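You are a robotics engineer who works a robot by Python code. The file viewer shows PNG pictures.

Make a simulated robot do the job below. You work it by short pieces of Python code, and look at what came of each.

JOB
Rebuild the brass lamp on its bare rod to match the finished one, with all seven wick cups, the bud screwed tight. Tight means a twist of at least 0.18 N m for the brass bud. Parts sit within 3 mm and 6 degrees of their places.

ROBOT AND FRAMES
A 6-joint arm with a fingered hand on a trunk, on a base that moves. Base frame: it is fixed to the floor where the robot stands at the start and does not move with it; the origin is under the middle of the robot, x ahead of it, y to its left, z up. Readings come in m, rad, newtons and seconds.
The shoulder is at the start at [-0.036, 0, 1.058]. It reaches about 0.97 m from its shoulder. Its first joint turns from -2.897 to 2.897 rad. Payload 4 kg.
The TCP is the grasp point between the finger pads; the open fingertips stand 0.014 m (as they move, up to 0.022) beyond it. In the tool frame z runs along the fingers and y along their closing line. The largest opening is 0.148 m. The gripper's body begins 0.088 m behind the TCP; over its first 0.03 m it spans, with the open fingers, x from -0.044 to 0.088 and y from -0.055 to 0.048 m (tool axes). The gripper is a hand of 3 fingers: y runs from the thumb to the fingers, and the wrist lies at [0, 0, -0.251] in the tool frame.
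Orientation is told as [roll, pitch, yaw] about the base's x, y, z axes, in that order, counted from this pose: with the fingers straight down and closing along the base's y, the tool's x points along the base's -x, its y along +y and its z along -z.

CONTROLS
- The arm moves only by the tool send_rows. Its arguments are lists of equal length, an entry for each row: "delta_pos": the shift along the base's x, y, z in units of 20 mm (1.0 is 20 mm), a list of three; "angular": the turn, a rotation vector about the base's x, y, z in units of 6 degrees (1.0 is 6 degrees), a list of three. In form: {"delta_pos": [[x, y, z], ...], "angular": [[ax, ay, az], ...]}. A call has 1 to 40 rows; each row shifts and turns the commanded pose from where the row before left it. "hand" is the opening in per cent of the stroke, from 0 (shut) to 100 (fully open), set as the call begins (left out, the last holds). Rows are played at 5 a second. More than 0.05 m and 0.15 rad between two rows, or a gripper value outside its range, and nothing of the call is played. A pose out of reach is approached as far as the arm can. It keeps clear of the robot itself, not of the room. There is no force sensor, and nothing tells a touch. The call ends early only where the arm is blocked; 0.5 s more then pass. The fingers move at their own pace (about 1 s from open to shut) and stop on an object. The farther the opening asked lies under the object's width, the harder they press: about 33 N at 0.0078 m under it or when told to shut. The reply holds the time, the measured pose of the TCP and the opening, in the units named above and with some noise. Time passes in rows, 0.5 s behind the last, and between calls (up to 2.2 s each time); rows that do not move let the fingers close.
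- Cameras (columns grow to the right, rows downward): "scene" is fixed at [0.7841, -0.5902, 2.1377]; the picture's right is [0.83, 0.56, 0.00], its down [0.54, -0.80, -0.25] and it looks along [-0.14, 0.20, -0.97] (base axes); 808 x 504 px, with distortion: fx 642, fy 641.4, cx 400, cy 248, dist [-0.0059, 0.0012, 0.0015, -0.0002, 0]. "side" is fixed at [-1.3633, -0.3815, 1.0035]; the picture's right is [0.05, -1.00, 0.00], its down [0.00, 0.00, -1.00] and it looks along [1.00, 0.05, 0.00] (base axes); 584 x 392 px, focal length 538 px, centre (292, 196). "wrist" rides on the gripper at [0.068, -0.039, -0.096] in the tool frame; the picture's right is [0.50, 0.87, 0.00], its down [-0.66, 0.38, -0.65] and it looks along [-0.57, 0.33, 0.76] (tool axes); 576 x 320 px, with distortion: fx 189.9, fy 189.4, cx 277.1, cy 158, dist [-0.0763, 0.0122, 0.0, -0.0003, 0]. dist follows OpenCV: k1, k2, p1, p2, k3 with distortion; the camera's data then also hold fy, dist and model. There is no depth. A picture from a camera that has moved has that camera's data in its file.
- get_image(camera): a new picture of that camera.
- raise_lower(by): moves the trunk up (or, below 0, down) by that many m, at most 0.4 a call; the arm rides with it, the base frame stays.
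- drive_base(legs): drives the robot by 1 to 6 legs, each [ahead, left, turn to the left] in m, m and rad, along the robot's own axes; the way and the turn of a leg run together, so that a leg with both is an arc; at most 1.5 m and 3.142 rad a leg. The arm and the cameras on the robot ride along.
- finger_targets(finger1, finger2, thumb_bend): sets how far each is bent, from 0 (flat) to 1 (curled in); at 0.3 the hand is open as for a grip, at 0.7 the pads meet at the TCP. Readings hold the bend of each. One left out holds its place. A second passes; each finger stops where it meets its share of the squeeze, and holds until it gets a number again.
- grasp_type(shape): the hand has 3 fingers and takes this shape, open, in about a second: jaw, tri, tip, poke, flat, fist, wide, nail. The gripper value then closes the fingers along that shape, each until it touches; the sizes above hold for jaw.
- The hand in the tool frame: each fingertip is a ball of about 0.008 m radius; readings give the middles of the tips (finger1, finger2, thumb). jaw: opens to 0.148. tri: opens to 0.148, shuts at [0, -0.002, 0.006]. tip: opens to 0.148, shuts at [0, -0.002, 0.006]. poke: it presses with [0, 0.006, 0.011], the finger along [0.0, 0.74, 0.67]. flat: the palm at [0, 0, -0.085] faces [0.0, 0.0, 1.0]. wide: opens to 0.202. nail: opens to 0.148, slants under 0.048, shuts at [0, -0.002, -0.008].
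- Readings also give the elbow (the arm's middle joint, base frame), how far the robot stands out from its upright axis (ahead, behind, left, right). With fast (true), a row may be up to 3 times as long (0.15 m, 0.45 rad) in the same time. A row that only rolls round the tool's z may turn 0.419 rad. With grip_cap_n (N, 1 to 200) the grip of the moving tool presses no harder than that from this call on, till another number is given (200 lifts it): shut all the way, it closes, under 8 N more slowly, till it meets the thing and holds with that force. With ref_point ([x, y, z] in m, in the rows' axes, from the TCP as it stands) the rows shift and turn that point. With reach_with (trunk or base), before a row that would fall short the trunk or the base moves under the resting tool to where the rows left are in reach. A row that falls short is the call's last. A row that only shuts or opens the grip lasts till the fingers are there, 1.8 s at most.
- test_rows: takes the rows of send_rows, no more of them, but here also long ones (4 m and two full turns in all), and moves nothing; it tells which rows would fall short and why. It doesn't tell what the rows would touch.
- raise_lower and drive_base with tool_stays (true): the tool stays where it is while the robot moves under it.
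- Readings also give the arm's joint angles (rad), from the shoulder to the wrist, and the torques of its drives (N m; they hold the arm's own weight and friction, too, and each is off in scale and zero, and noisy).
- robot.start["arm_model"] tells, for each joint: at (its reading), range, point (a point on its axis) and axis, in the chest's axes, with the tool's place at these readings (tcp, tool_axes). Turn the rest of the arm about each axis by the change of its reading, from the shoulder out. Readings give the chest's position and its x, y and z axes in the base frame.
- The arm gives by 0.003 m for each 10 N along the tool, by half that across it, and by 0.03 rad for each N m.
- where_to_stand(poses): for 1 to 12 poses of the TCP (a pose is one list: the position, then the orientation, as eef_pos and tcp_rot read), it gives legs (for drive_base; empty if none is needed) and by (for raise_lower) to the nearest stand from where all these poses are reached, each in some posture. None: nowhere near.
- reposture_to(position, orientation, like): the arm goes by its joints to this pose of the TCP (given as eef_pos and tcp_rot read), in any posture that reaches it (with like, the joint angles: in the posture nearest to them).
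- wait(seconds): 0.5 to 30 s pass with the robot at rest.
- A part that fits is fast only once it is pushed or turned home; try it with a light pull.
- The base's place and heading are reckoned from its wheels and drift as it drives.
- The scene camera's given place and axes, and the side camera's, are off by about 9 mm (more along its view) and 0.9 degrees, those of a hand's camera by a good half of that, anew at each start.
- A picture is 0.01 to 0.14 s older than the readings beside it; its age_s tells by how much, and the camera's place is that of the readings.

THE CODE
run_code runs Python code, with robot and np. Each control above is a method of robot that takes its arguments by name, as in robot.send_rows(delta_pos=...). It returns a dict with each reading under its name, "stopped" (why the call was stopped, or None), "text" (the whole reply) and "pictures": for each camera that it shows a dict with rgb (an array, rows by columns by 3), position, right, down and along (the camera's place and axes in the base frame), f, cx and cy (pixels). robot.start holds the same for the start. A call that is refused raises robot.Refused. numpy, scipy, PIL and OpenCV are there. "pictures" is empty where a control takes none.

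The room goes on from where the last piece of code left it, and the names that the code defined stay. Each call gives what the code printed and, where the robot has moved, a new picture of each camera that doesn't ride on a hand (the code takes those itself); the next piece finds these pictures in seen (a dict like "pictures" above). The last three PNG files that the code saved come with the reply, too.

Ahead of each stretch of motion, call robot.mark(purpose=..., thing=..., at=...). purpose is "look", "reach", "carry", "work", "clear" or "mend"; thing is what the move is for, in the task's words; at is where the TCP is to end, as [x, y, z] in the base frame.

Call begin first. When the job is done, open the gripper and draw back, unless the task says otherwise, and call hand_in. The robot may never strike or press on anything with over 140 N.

Request:
begin()

```text
The code runs in /workdir/runs/start0.
t: 0.0
eef_pos: [0.1505, -0.3879, 1.1002]
tcp_rot: [0.0, 0.0, -0.001]
width: 0.1482
shape: jaw
bend: [0.3, 0.3, 0.3]
fingertips: [[0.0709, 0.0412, 0.006], [-0.0715, 0.0412, 0.0055], [-0.0003, -0.0824, 0.0061]]
joint angles: [1.237, 0.077, 0.0, 1.745, 0.175, 1.265, -2.855]
joint torques: [2.07, -12.74, 0.45, -7.06, 0.04, -0.06, 0.17]
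elbow: [0.0504, -0.0653, 1.4195]
trunk travel left (down, up): [-0.21, 0.107]
robot x, y, heading: [0.0028, 0.0022, 0.002]
stands out: [0.26, 0.306, 0.365, 0.479]
chest position: [-0.0662, 0.0004, 1.0637]
chest axes: [[0.9846, 0.0, -0.175], [0.0, 1.0, 0.0], [0.175, 0.0, 0.9846]]
at 0 s; pictures: scene, side
```

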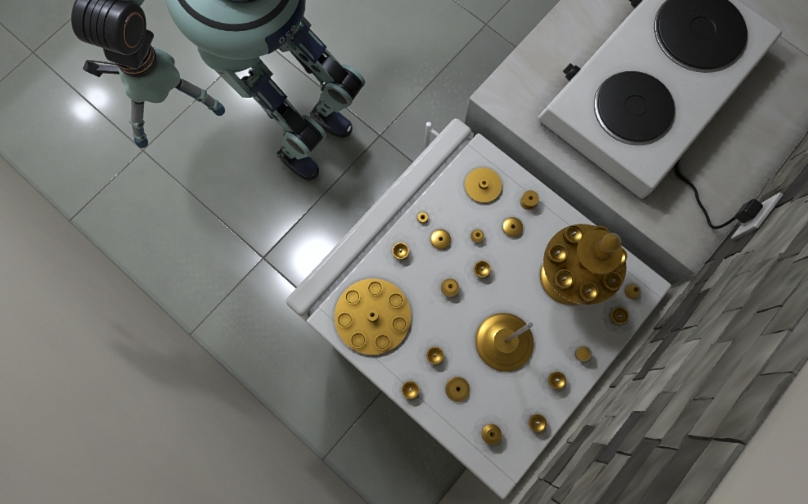

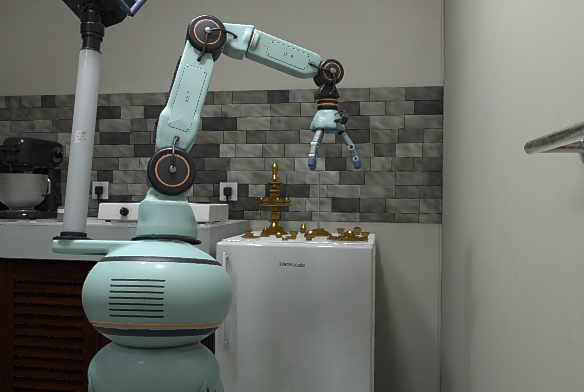

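```python
import numpy as np, cv2, os, json
from PIL import Image
print(os.getcwd())
print(robot.start.keys())
print({k:v for k,v in robot.start.items() if k not in ('pictures','text')})
P=robot.start['pictures']
for k,v in P.items(): print(k,{a:b for a,b in v.items() if a!='rgb'})
def up(rgb,box,s,name):
    x0,y0,x1,y1=box
    im=cv2.resize(rgb[y0:y1,x0:x1],None,fx=s,fy=s,interpolation=cv2.INTER_CUBIC)
    Image.fromarray(im).save(name)
up(P['scene']['rgb'],(300,130,680,504),3,'scene_up.png')
up(P['side']['rgb'],(220,140,400,260),7,'side_up.png')
w=robot.get_image(camera='wrist')
print(w.keys()); print({a:b for a,b in w['pictures']['wrist'].items() if a!='rgb'})
up(w['pictures']['wrist']['rgb'],(0,0,576,320),2,'wrist.png')
```

```text
/workdir/runs/start0
dict_keys(['stopped', 'text', 't', 'eef_pos', 'tcp_rot', 'width', 'shape', 'bend', 'fingertips', 'joint angles', 'joint torques', 'elbow', 'trunk travel left (down, up)', 'robot x, y, heading', 'stands out', 'chest position', 'chest axes', 'pictures', 'arm_model'])
{'stopped': None, 't': 0.0, 'eef_pos': [0.1505, -0.3879, 1.1002], 'tcp_rot': [0.0, 0.0, -0.001], 'width': 0.1482, 'shape': 'jaw', 'bend': [0.3, 0.3, 0.3], 'fingertips': [[0.0709, 0.0412, 0.006], [-0.0715, 0.0412, 0.0055], [-0.0003, -0.0824, 0.0061]], 'joint angles': [1.237, 0.077, 0.0, 1.745, 0.175, 1.265, -2.855], 'joint torques': [2.07, -12.74, 0.45, -7.06, 0.04, -0.06, 0.17], 'elbow': [0.0504, -0.0653, 1.4195], 'trunk travel left (down, up)': [-0.21, 0.107], 'robot x, y, heading': [0.0028, 0.0022, 0.002], 'stands out': [0.26, 0.306, 0.365, 0.479], 'chest position': [-0.0662, 0.0004, 1.0637], 'chest axes': [[0.9846, 0.0, -0.175], [0.0, 1.0, 0.0], [0.175, 0.0, 0.9846]], 'arm_model': {'at': [1.23726, 0.0761, 0.0, 1.74568, 0.17436, 1.26624, -2.85606], 'range':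 [[-2.86234, 2.86234], [-1.46608, 2.05949], [0.0, 0.0], [0.03491, 2.56563], [-2.86234, 2.86234], [-2.00713, 2.00713], [-3.00197, 3.00197]], 'point': [[0.03, 0.0, -0.1675], [0.03, 0.0, 0.0], [0.0328, -0.0081, 0.112], [0.0517, -0.0627, 0.3704], [0.0899, -0.1728, 0.3798], [0.1644, -0.388, 0.3215], [0.1767, -0.388, 0.2526]], 'axis': [[0.0, 0.0, -1.0], [0.9449, 0.3273, 0.0], [0.0, 0.0, 0.0], [0.9449, 0.3273, 0.0], [0.3171, -0.9153, -0.2482], [0.9447, 0.2817, 0.1681], [0.1751, 0.0, -0.9845]], 'slides': [False, False, False, False, False, False, False], 'tcp': [0.2083, -0.3879, 0.0747], 'tool_axes': [[-0.9845, 0.0, -0.1751], [0.0, 1.0, 0.0], [0.1751, 0.0, -0.9845]]}}
scene {'position': array([ 0.7841, -0.5902,  2.1377]), 'right': array([0.8272, 0.5619, 0.    ]), 'down': array([ 0.5447, -0.8019, -0.2453]), 'along': array([-0.1378,  0.2029, -0.9695]), 'f': 642.0, 'cx': 400.0, 'cy': 248.0, 'fy': 641.4, 'dist': array([-0.0059,  0.0012,  0.0015, -0.0002,  0.    ]), 'model': 'radial', 'age_s': 0.119}
wrist {'position': array([ 0.0843, -0.4266,  1.1974]), 'right': array([-5.001e-01,  8.660e-01, -6.000e-04]), 'down': array([0.6546, 0.3785, 0.6543]), 'along': array([ 0.5668,  0.3268, -0.7562]), 'f': 189.9, 'cx': 277.1, 'cy': 158.0, 'fy': 189.4, 'dist': array([-0.0763,  0.0122,  0.    , -0.0003,  0.    ]), 'model': 'radial', 'age_s': 0.033}
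side {'position': array([-1.3633, -0.3815,  1.0035]), 'right': array([ 0.0542, -0.9985,  0.    ]), 'down': array([ 3.4e-03,  2.0e-04, -1.0e+00]), 'along': array([0.9985, 0.0542, 0.0034]), 'f': 538.5, 'cx': 292.0, 'cy': 196.0, 'age_s': 0.108}
dict_keys(['stopped', 'text', 'taken', 'pictures'])
{'position': array([ 0.0843, -0.4266,  1.1974]), 'right': array([-5.001e-01,  8.660e-01, -6.000e-04]), 'down': array([0.6546, 0.3785, 0.6543]), 'along': array([ 0.5668,  0.3268, -0.7562]), 'f': 189.9, 'cx': 277.1, 'cy': 158.0, 'fy': 189.4, 'dist': array([-0.0763,  0.0122,  0.    , -0.0003,  0.    ]), 'model': 'radial', 'age_s': 0.033}
at 0 s; pictures: scene_up.png, side_up.png, wrist.png
```

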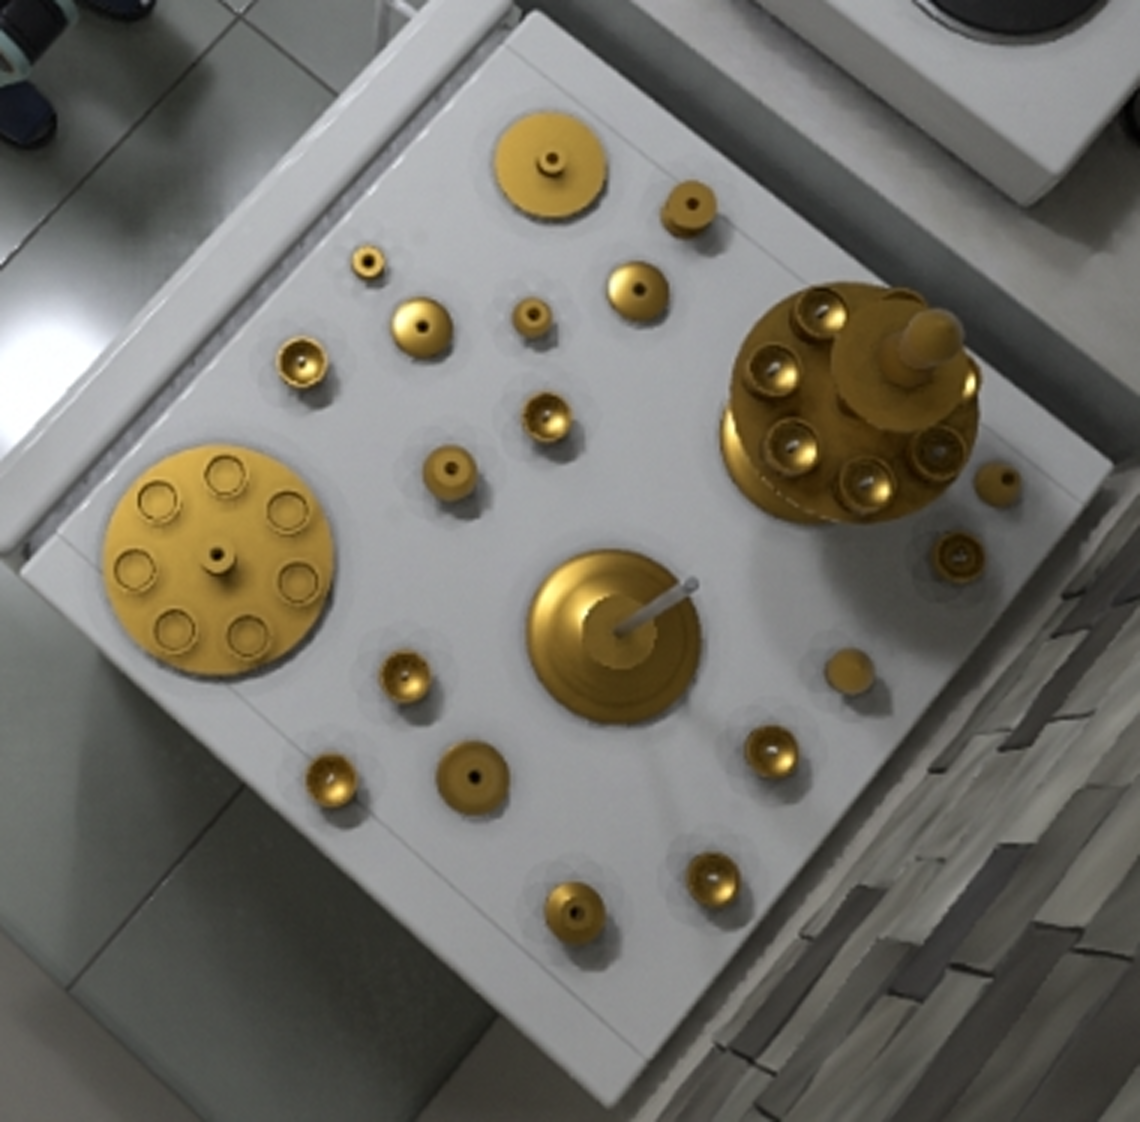

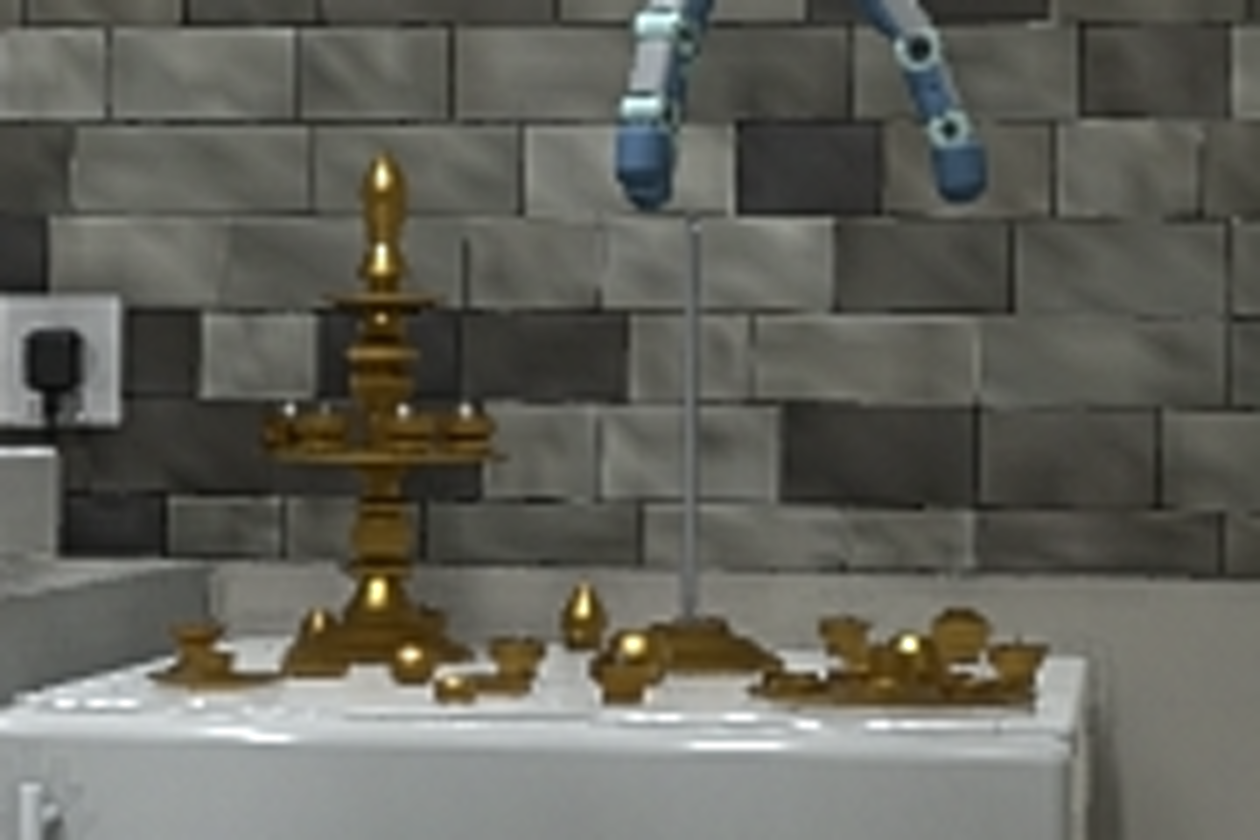

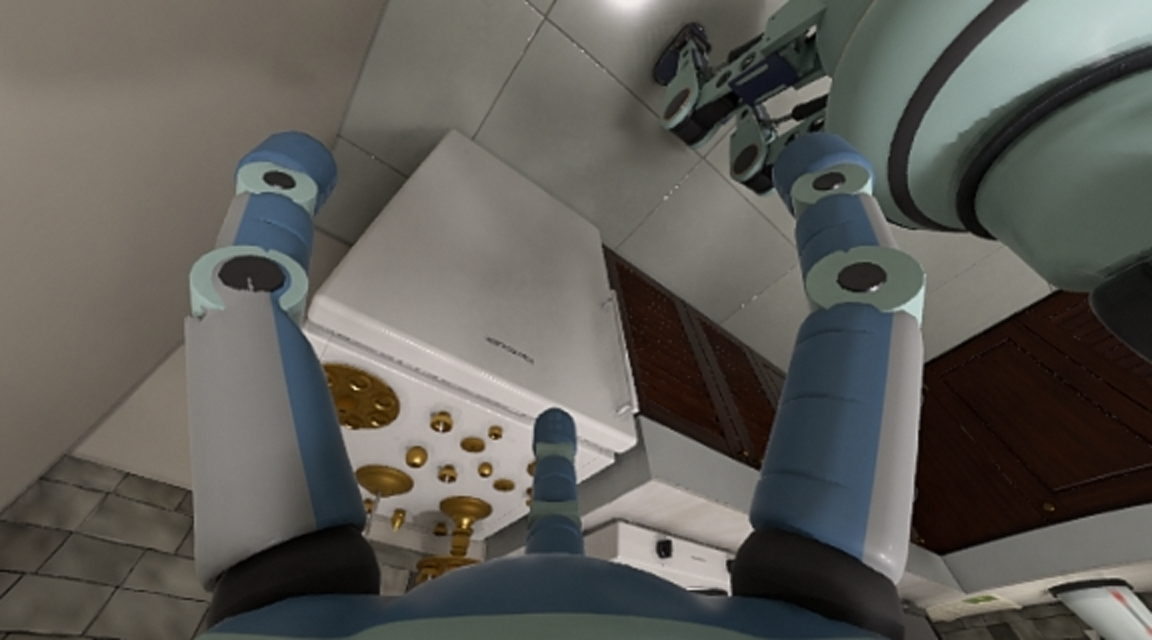

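```python
def getavg(cam,n=8):
    acc=None
    for i in range(n):
        p=robot.get_image(camera=cam)['pictures'][cam]
        acc=p['rgb'].astype(np.float32) if acc is None else acc+p['rgb']
    p=dict(p); p['avg']=acc/n; p['rgb']=np.clip(acc/n+.5,0,255).astype(np.uint8)
    return p
def Kof(p): return np.array([[p['f'],0,p['cx']],[0,p.get('fy',p['f']),p['cy']],[0,0,1.]])
def Rof(p): return np.array([p['right'],p['down'],p['along']],float)
def ray(p,u,v):
    d=np.array(p.get('dist',np.zeros(5)),float)
    xy=cv2.undistortPointsIter(np.array([[[u,v]]],float),Kof(p),d,None,None,(cv2.TERM_CRITERIA_COUNT|cv2.TERM_CRITERIA_EPS,50,1e-10))[0,0]
    r=Rof(p).T@np.array([xy[0],xy[1],1]); return r/np.linalg.norm(r)
def onz(p,u,v,z):
    r=ray(p,u,v); o=np.array(p['position']); return o+r*(z-o[2])/r[2]
def proj(p,X):
    X=np.atleast_2d(X); c=(X-np.array(p['position']))@Rof(p).T
    x=c[:,0]/c[:,2]; y=c[:,1]/c[:,2]; d=p.get('dist',np.zeros(5)); r2=x*x+y*y
    k=1+d[0]*r2+d[1]*r2*r2+d[4]*r2**3
    xd=x*k+2*d[2]*x*y+d[3]*(r2+2*x*x); yd=y*k+d[2]*(r2+2*y*y)+2*d[3]*x*y
    return np.stack([p['f']*xd+p['cx'],p.get('fy',p['f'])*yd+p['cy']],1)
def tri(obs):
    A=np.zeros((3,3));b=np.zeros(3)
    for p,u,v in obs:
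        r=ray(p,u,v);M=np.eye(3)-np.outer(r,r);A+=M;b+=M@np.array(p['position'])
    X=np.linalg.solve(A,b)
    return X,[np.round(proj(p,X)[0]-[u,v],2) for p,u,v in obs]
S0=getavg('scene',16); D0=getavg('side',16); W0=getavg('wrist',16)
def s3(u,v): return (300+(u+.5)/3-.5,130+(v+.5)/3-.5)
def d7(u,v): return (220+(u+.5)/7-.5,140+(v+.5)/7-.5)
print('rodtop',tri([(S0,*s3(692,584)),(D0,*d7(695,222))]))
print('rodbase',tri([(S0,*s3(619,631)),(D0,*d7(690,622))]))
print('model top',tri([(S0,*s3(945,330)),(D0,*d7(382,152))]))
up(D0['rgb'],(250,155,300,245),14,'a.png')
up(D0['rgb'],(235,215,380,250),10,'b.png')
up(S0['rgb'],(300,130,680,504),3,'c.png')
```

```text
rodtop (array([ 0.8812972 , -0.36754851,  1.11493881]), [array([-1.42,  2.24]), array([-0.99, -0.21])])
rodbase (array([ 0.88052544, -0.36604528,  0.87664449]), [array([-0.74,  1.14]), array([-0.63, -0.11])])
model top (array([ 0.91767754, -0.18244076,  1.158534  ]), [array([ 0.24, -0.43]), array([0.18, 0.07])])
at 0 s; pictures: a.png, b.png, c.png
```

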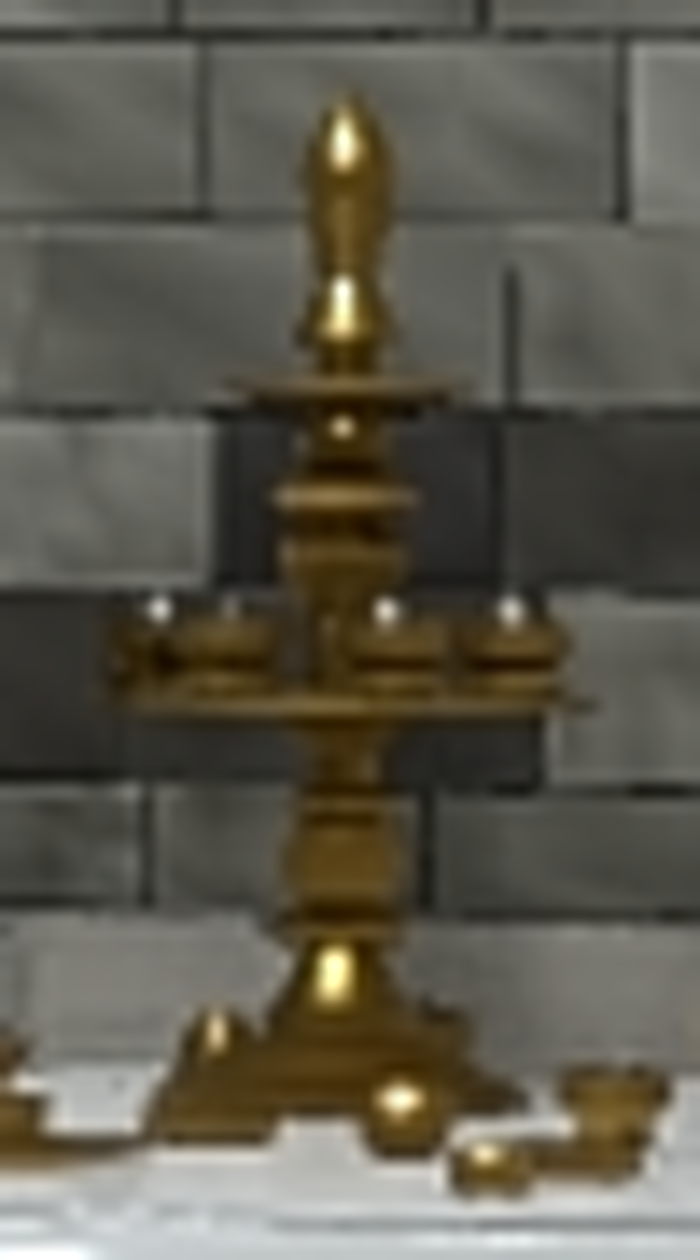

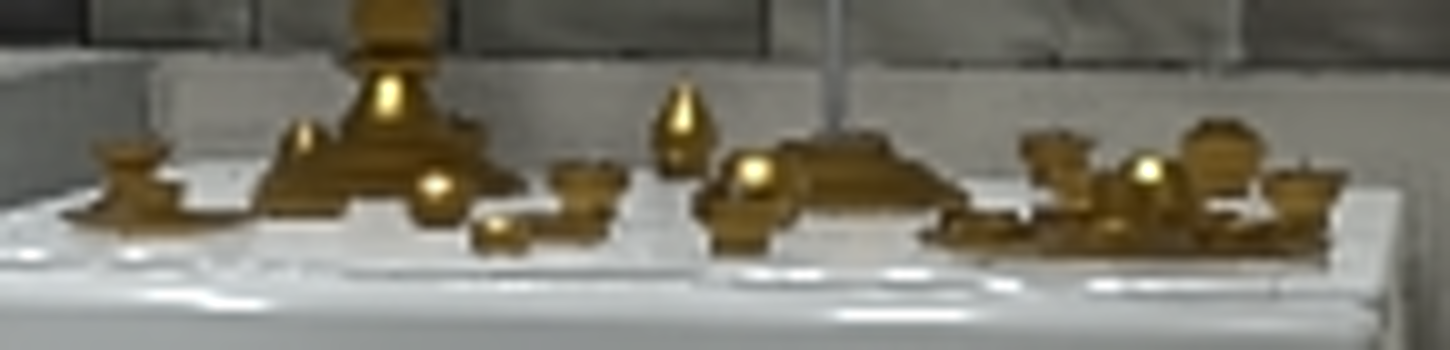

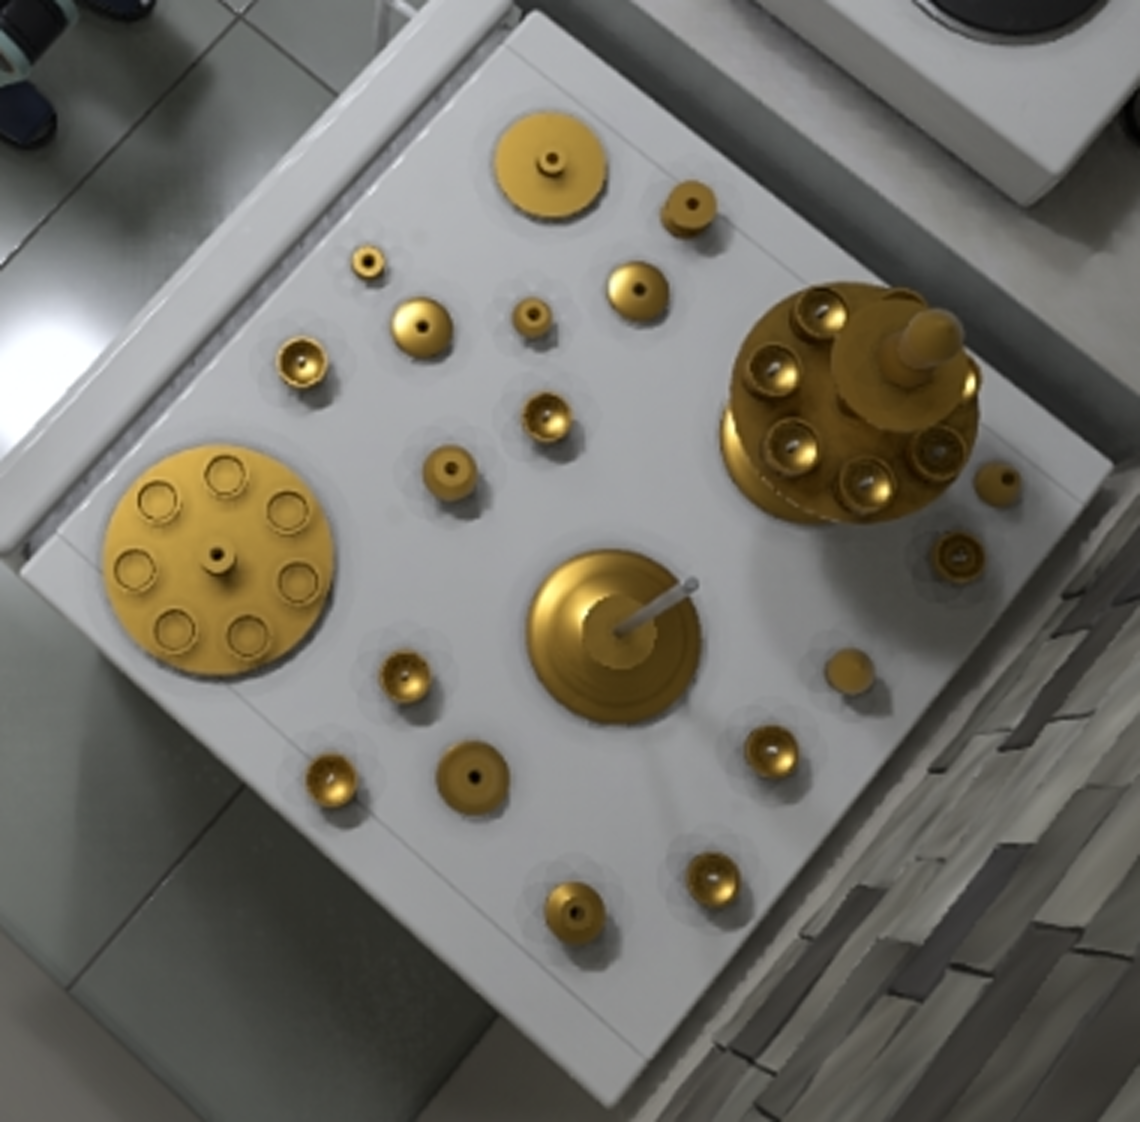

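```python
parts={'sdisc':(551,165,.005),'spool':(690,207,.03),'lensA':(638,291,.01),'bead':(533,317,.015),'lensB':(422,327,.01),'collar':(368,262,.012),
'cup1':(302,362,.025),'cup2':(547,416,.025),'ball':(450,471,.02),'tray':(218,560,.005),'cup3':(405,677,.025),'cup4':(331,780,.025),'bigl':(473,777,.01),
'vase':(575,912,.02),'cup5':(713,880,.025),'cup6':(772,751,.025),'bud':(850,671,.02),'cup7':(958,557,.025),'cone':(998,484,.01),'base':(614,636,.003)}
ZT=0.85
for k,(u,v,h) in parts.items(): print(k,np.round(onz(S0,*s3(u,v),ZT+h),4))
for u,v in [(22,577),(535,10),(1112,466),(610,1106),(0,540),(520,0)]: print('fr',np.round(onz(S0,*s3(u,v),ZT),3))
for u,v in [(469,100),(690,280),(560,0)]: print('counter',np.round(onz(S0,u,v,0.9),3))
for u,v in [(0,152),(70,220),(190,335),(325,460),(375,504)]: print('wall floor',np.round(onz(S0,u,v,0.0),3))
for u,v in [(428,122),(428,140)]: print('handle',np.round(onz(S0,u,v,0.8),3))
up(S0['rgb'],(0,0,808,504),2,'a.png')
up(D0['rgb'],(0,0,584,392),2,'b.png')
```

```text
sdisc [ 0.6698 -0.1083  0.855 ]
spool [ 0.7675 -0.0898  0.88  ]
lensA [ 0.7693 -0.1543  0.86  ]
bead [ 0.7196 -0.2123  0.865 ]
lensB [ 0.6601 -0.2597  0.86  ]
collar [ 0.6038 -0.2422  0.862 ]
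cup1 [ 0.6079 -0.3296  0.875 ]
cup2 [ 0.7649 -0.2681  0.875 ]
ball [ 0.7313 -0.3351  0.87  ]
tray [ 0.6354 -0.47    0.855 ]
cup3 [ 0.7815 -0.4663  0.875 ]
cup4 [ 0.7783 -0.5474  0.875 ]
bigl [ 0.8533 -0.4936  0.86  ]
vase [ 0.9515 -0.5282  0.87  ]
cup5 [ 1.0128 -0.4629  0.875 ]
cup6 [ 1.0027 -0.373   0.875 ]
bud [ 1.0194 -0.2995  0.87  ]
cup7 [ 1.04   -0.1961  0.875 ]
cone [ 1.041 -0.133  0.86 ]
base [ 0.8814 -0.3638  0.853 ]
fr [ 0.533 -0.553  0.85 ]
fr [ 0.596 -0.013  0.85 ]
fr [ 1.101 -0.075  0.85 ]
fr [ 1.035 -0.614  0.85 ]
fr [ 0.506 -0.541  0.85 ]
fr [ 0.583 -0.012  0.85 ]
counter [0.547 0.018 0.9  ]
counter [ 1.116 -0.064  0.9  ]
counter [0.583 0.336 0.9  ]
wall floor [-0.904 -0.653  0.   ]
wall floor [-0.526 -0.704  0.   ]
wall floor [ 0.071 -0.781  0.   ]
wall floor [ 0.673 -0.85   0.   ]
wall floor [ 0.879 -0.868  0.   ]
handle [ 0.481 -0.031  0.8  ]
handle [ 0.505 -0.068  0.8  ]
at 0 s; pictures: a.png, b.png
```

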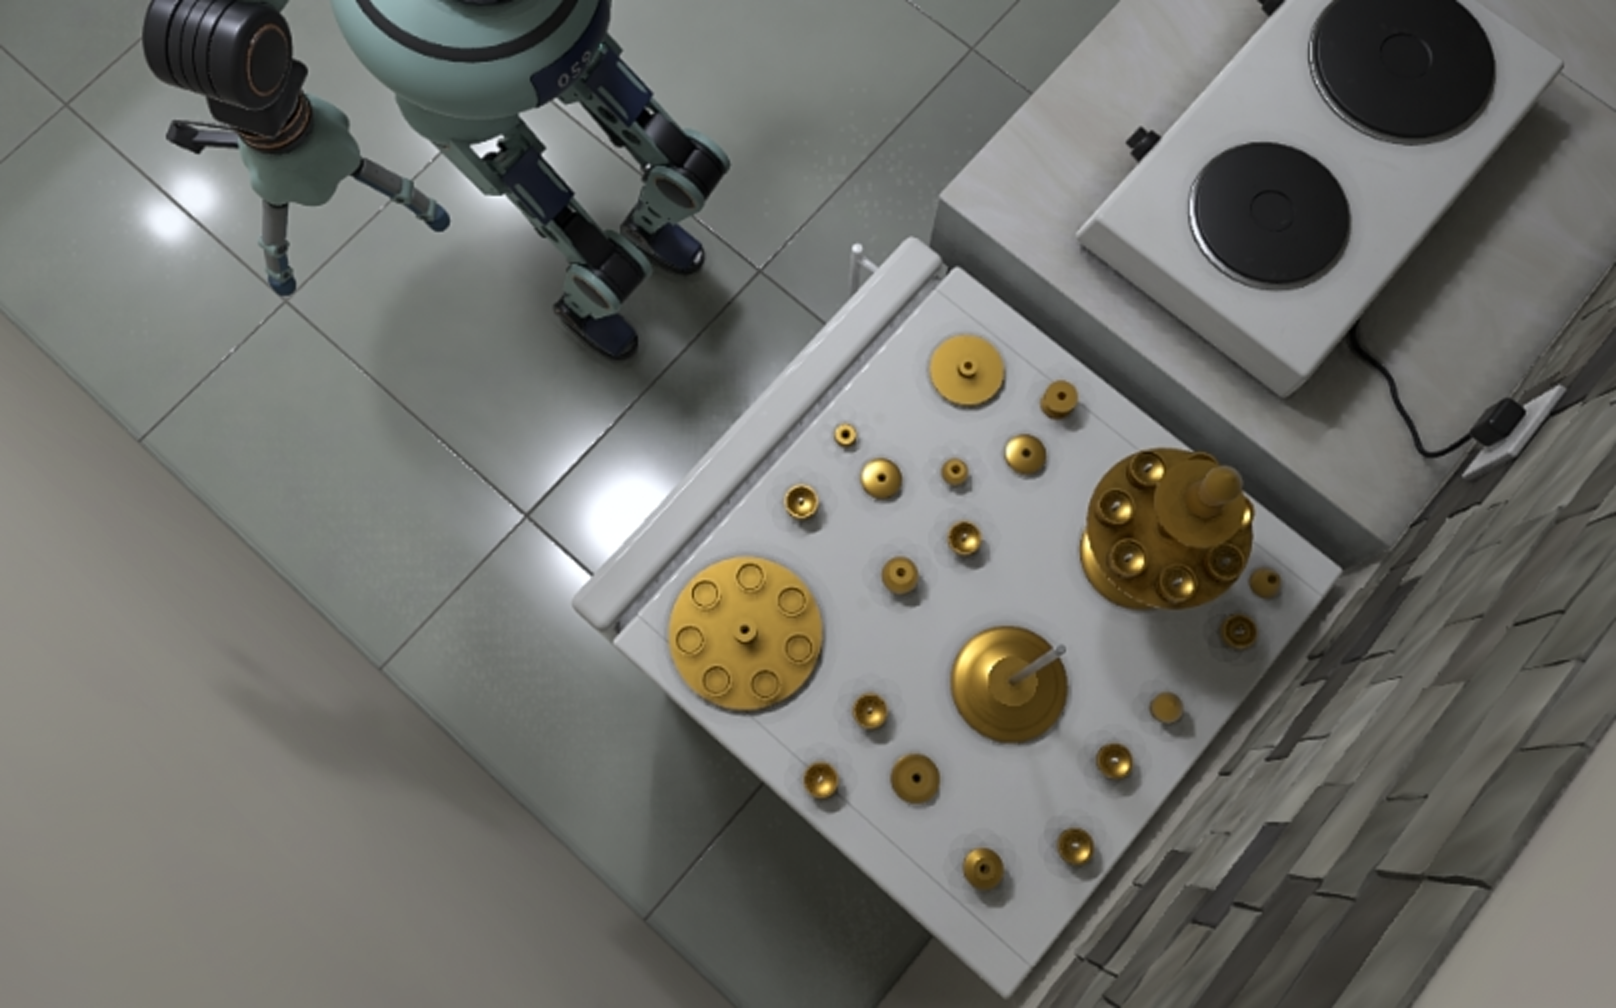

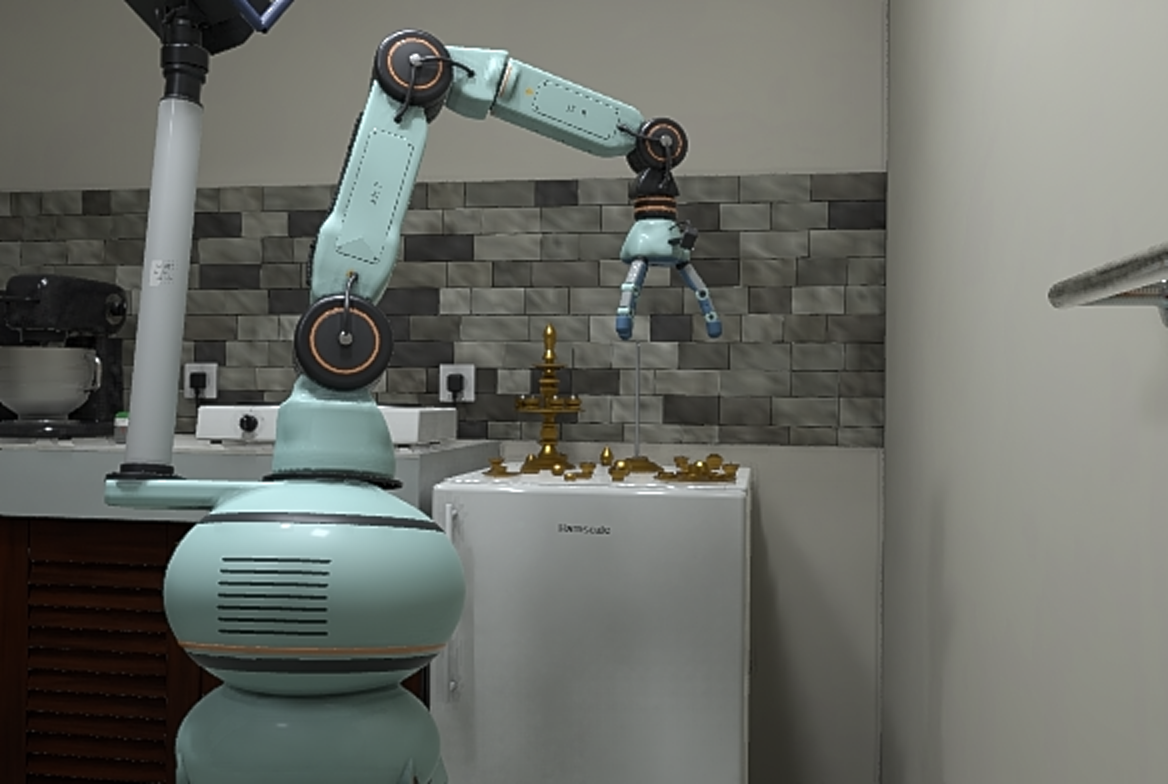

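```python
from scipy.spatial.transform import Rotation as Rot
def q(poses):
    try:
        r=robot.where_to_stand(poses=poses); print(r['text'])
    except robot.Refused as e: print('ref',e)
q([[0.881,-0.366,1.15,0,0,0]])
q([[0.881,-0.366,1.15,0,0,0],[0.64,-0.47,0.865,0,0,0]])
q([[1.04,-0.196,0.865,0,0,0]])
q([[1.04,-0.196,0.865,0,0,0],[0.881,-0.366,1.15,0,0,0],[1.013,-0.463,0.865,0,0,0],[1.041,-0.133,0.865,0,0,0],[0.6,-0.24,0.865,0,0,0]])
q([[1.04,-0.196,0.865,0,-0.4,0],[0.881,-0.366,1.15,0,0,0],[1.013,-0.463,0.865,0,-0.4,0]])
r=robot.test_rows(delta_pos=[[0.73/0.02,0.02/0.02,0.05/0.02]],angular=[[0,0,0]]); print(r['text'])
r=robot.test_rows(delta_pos=[[0.55/0.02,0.38/0.02,-0.23/0.02]],angular=[[0,0,0]]); print(r['text'])
r=robot.test_rows(delta_pos=[[0.62/0.02,0.38/0.02,-0.23/0.02]],angular=[[0,0,0]]); print(r['text'])
print([m for m in dir(robot) if not m.startswith('_')])
```

```text
legs: None
by: None
legs: None
by: None
legs: None
by: None
legs: None
by: None
legs: None
by: None
would fall short: row 1 (row 1: the arm is stretched; short by 0.388 m and 0.0 rad; no clear posture reaches the last pose from here; it does with the base 0.6 m ahead and 0.0 to the left; with reach_with the robot looks for a place from which the rows are in reach)
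fingertips at the last pose, as now bent (base frame): [[0.811, -0.327, 1.145], [0.953, -0.327, 1.145], [0.882, -0.45, 1.145]]
would fall short: row 1 (row 1: the arm is stretched; short by 0.022 m and 0.0 rad; the last pose is in reach with the trunk moved by 0.1 m; with reach_with the robot looks for a place from which the rows are in reach)
fingertips at the last pose, as now bent (base frame): [[0.631, 0.033, 0.865], [0.773, 0.033, 0.865], [0.702, -0.09, 0.865]]
would fall short: row 1 (row 1: the arm is stretched; short by 0.113 m and 0.0 rad; no clear posture reaches the last pose from here; it does with the base 0.2 m ahead and 0.0 to the left; with reach_with the robot looks for a place from which the rows are in reach)
fingertips at the last pose, as now bent (base frame): [[0.701, 0.033, 0.865], [0.843, 0.033, 0.865], [0.772, -0.09, 0.865]]
['Refused', 'start']
at 0 s; pictures: scene, side
```

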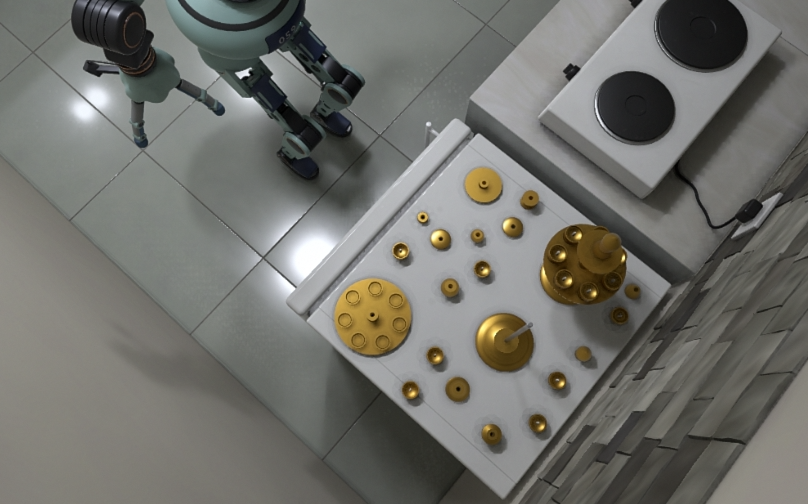

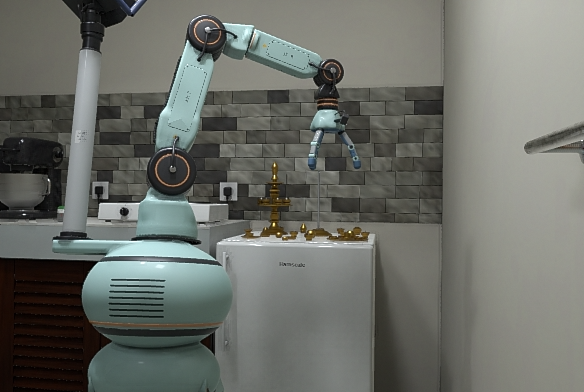

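```python
def q(poses):
    try:
        r=robot.where_to_stand(poses=poses); print(poses,'->',r['legs'],r['by'])
    except robot.Refused as e: print('ref',e)
for pit in [0,-0.2,-0.4,-0.6,-0.8,-1.2,-1.57]:
    q([[0.881,-0.366,1.15,0,pit,0]])
for pit in [0,-0.2,-0.4,-0.6,-0.8,-1.2]:
    q([[1.04,-0.196,0.865,0,pit,0]])
for x in [0.7,0.75,0.8,0.85,0.9,0.95,1.0]:
    q([[x,-0.366,0.865,0,0,0]])
```

```text
[[0.881, -0.366, 1.15, 0, 0, 0]] -> None None
[[0.881, -0.366, 1.15, 0, -0.2, 0]] -> [[0.225, -0.15, 0.0], [0.0, 0.0, 1.047]] 0.1
[[0.881, -0.366, 1.15, 0, -0.4, 0]] -> [[0.225, -0.15, 0.0]] 0.1
[[0.881, -0.366, 1.15, 0, -0.6, 0]] -> [[0.225, -0.15, 0.0]] 0.1
[[0.881, -0.366, 1.15, 0, -0.8, 0]] -> [[0.225, -0.15, 0.0]] 0.1
[[0.881, -0.366, 1.15, 0, -1.2, 0]] -> [[0.225, -0.075, 0.0]] 0.0
[[0.881, -0.366, 1.15, 0, -1.57, 0]] -> [[0.15, -0.15, 0.0]] 0.0
[[1.04, -0.196, 0.865, 0, 0, 0]] -> None None
[[1.04, -0.196, 0.865, 0, -0.2, 0]] -> None None
[[1.04, -0.196, 0.865, 0, -0.4, 0]] -> None None
[[1.04, -0.196, 0.865, 0, -0.6, 0]] -> [[0.225, -0.15, 0.0], [0.0, 0.0, 1.047]] 0.1
[[1.04, -0.196, 0.865, 0, -0.8, 0]] -> [[0.225, -0.15, 0.0]] 0.1
[[1.04, -0.196, 0.865, 0, -1.2, 0]] -> [[0.225, -0.15, 0.0]] -0.1
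[[0.7, -0.366, 0.865, 0, 0, 0]] -> [[0.225, -0.15, 0.0]] 0.0
[[0.75, -0.366, 0.865, 0, 0, 0]] -> [[0.225, -0.15, 0.0]] 0.1
[[0.8, -0.366, 0.865, 0, 0, 0]] -> [[0.225, -0.15, 0.0]] 0.1
[[0.85, -0.366, 0.865, 0, 0, 0]] -> [[0.225, -0.15, 0.0]] 0.1
[[0.9, -0.366, 0.865, 0, 0, 0]] -> None None
[[0.95, -0.366, 0.865, 0, 0, 0]] -> None None
[[1.0, -0.366, 0.865, 0, 0, 0]] -> None None
at 0 s; pictures: scene, side
```

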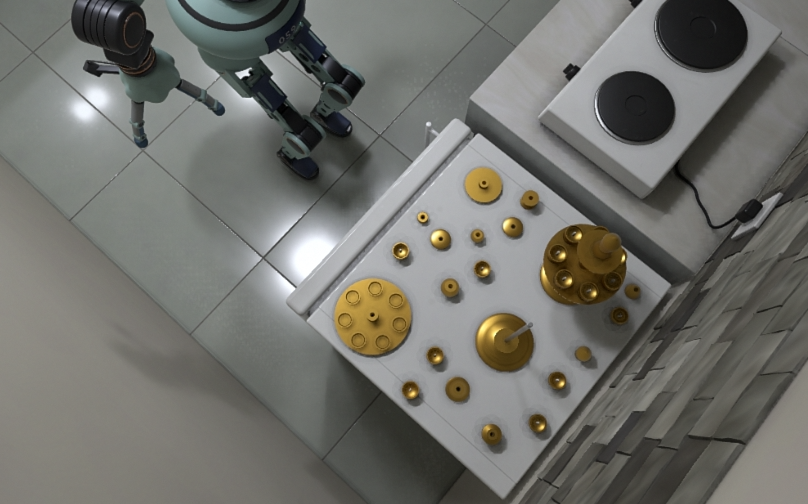

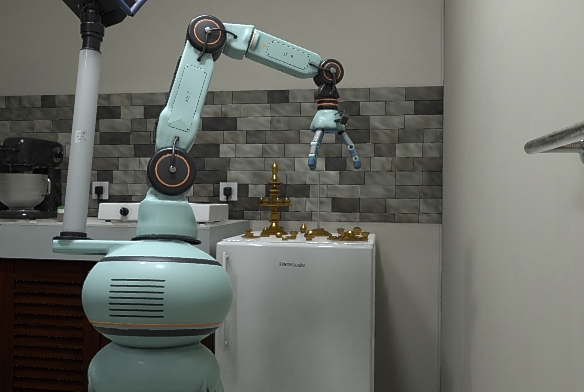

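```python
robot.mark(purpose='reach',thing='lamp parts on the fridge',at=[0.15,-0.388,1.205])
r=robot.raise_lower(by=0.105)
print(r['text'])
```

```text
t: 1.8
eef_pos: [0.1513, -0.3874, 1.2046]
tcp_rot: [0.0, -0.002, -0.001]
width: 0.1482
shape: jaw
bend: [0.3, 0.3, 0.3]
fingertips: [[0.0709, 0.0412, 0.006], [-0.0715, 0.0412, 0.0055], [-0.0003, -0.0824, 0.0061]]
joint angles: [1.23, 0.089, 0.0, 1.798, 0.073, 1.23, -2.824]
joint torques: [0.82, -12.12, 0.67, -7.26, 0.19, -0.08, 0.14]
elbow: [0.0418, -0.0647, 1.5332]
trunk travel left (down, up): [-0.315, 0.002]
robot x, y, heading: [0.0029, 0.0022, 0.002]
stands out: [0.26, 0.26, 0.365, 0.479]
chest position: [-0.0378, -0.0014, 1.1709]
chest axes: [[0.9975, 0.0, -0.0702], [0.0, 1.0, 0.0], [0.0702, 0.0, 0.9975]]
at 2 s; pictures: scene, side
```

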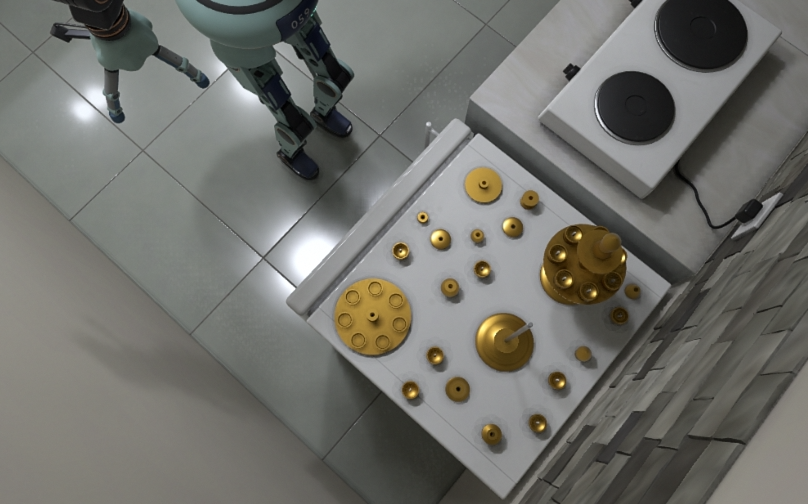

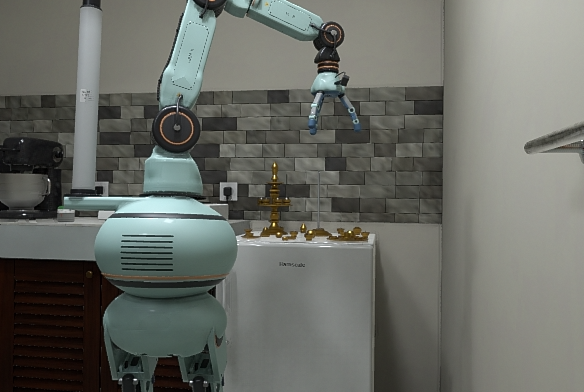

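```python
R0=np.diag([-1.,1,-1])
def Rtool(rpy): return Rot.from_euler('xyz',rpy).as_matrix()@R0
def tips(r): return np.array(r['eef_pos'])+np.array(r['fingertips'])@Rtool(r['tcp_rot']).T
r1=r
S1=getavg('scene',8); D1=getavg('side',8); W1=getavg('wrist',8)
def crop(p,c,half,s,pts=(),gamma=1.0):
    u,v=int(round(c[0])),int(round(c[1]))
    hx,hy=(half,half) if np.isscalar(half) else half
    M=np.array([[s,0,-(u-hx)*s+(s-1)/2],[0,s,-(v-hy)*s+(s-1)/2]],float)
    src=p.get('avg',p['rgb']).astype(np.float32)
    im=cv2.warpAffine(src,M,(2*hx*s,2*hy*s),flags=cv2.INTER_CUBIC)
    im=(np.clip(im/255,0,1)**gamma*255).astype(np.uint8).copy()
    for q_ in pts:
        a=M@np.array([q_[0],q_[1],1]); cv2.drawMarker(im,(int(round(a[0])),int(round(a[1]))),(255,0,0),cv2.MARKER_CROSS,9,1)
    return im
def save(ims,name,axis=1):
    if isinstance(ims,list): ims=np.concatenate(ims,axis)
    Image.fromarray(ims).save(name)
ims=[]
for p,rr in [(S0,robot.start),(S1,r1)]:
    pp=proj(p,tips(rr)); print(pp); ims.append(crop(p,pp.mean(0),65,6,pp))
save(ims,'a.png')
ims=[]
for p,rr in [(D0,robot.start),(D1,r1)]:
    pp=proj(p,tips(rr)); print(pp); ims.append(crop(p,pp.mean(0),40,9,pp))
save(ims,'b.png')
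save(crop(S1,(375,200),(120,130),5),'c.png')
print('toes',onz(S1,318,174,0.02),onz(S1,352,131,0.02))
```

```text
[[153.30022252  69.65059105]
 [215.0983826  109.93040249]
 [139.42535387 142.61943155]]
[[130.40369456  37.26563693]
 [197.6728055   80.6904506 ]
 [114.31975479 116.23987283]]
[[308.19216413 163.98537277]
 [309.41005374 166.85152962]
 [352.99644943 165.46365615]]
[[308.00905172 125.13716372]
 [309.24241705 131.38633972]
 [352.78569751 128.21858463]]
toes [ 0.09468895 -0.08686851  0.02      ] [0.09899978 0.11354685 0.02      ]
at 2 s; pictures: a.png, b.png, c.png
```

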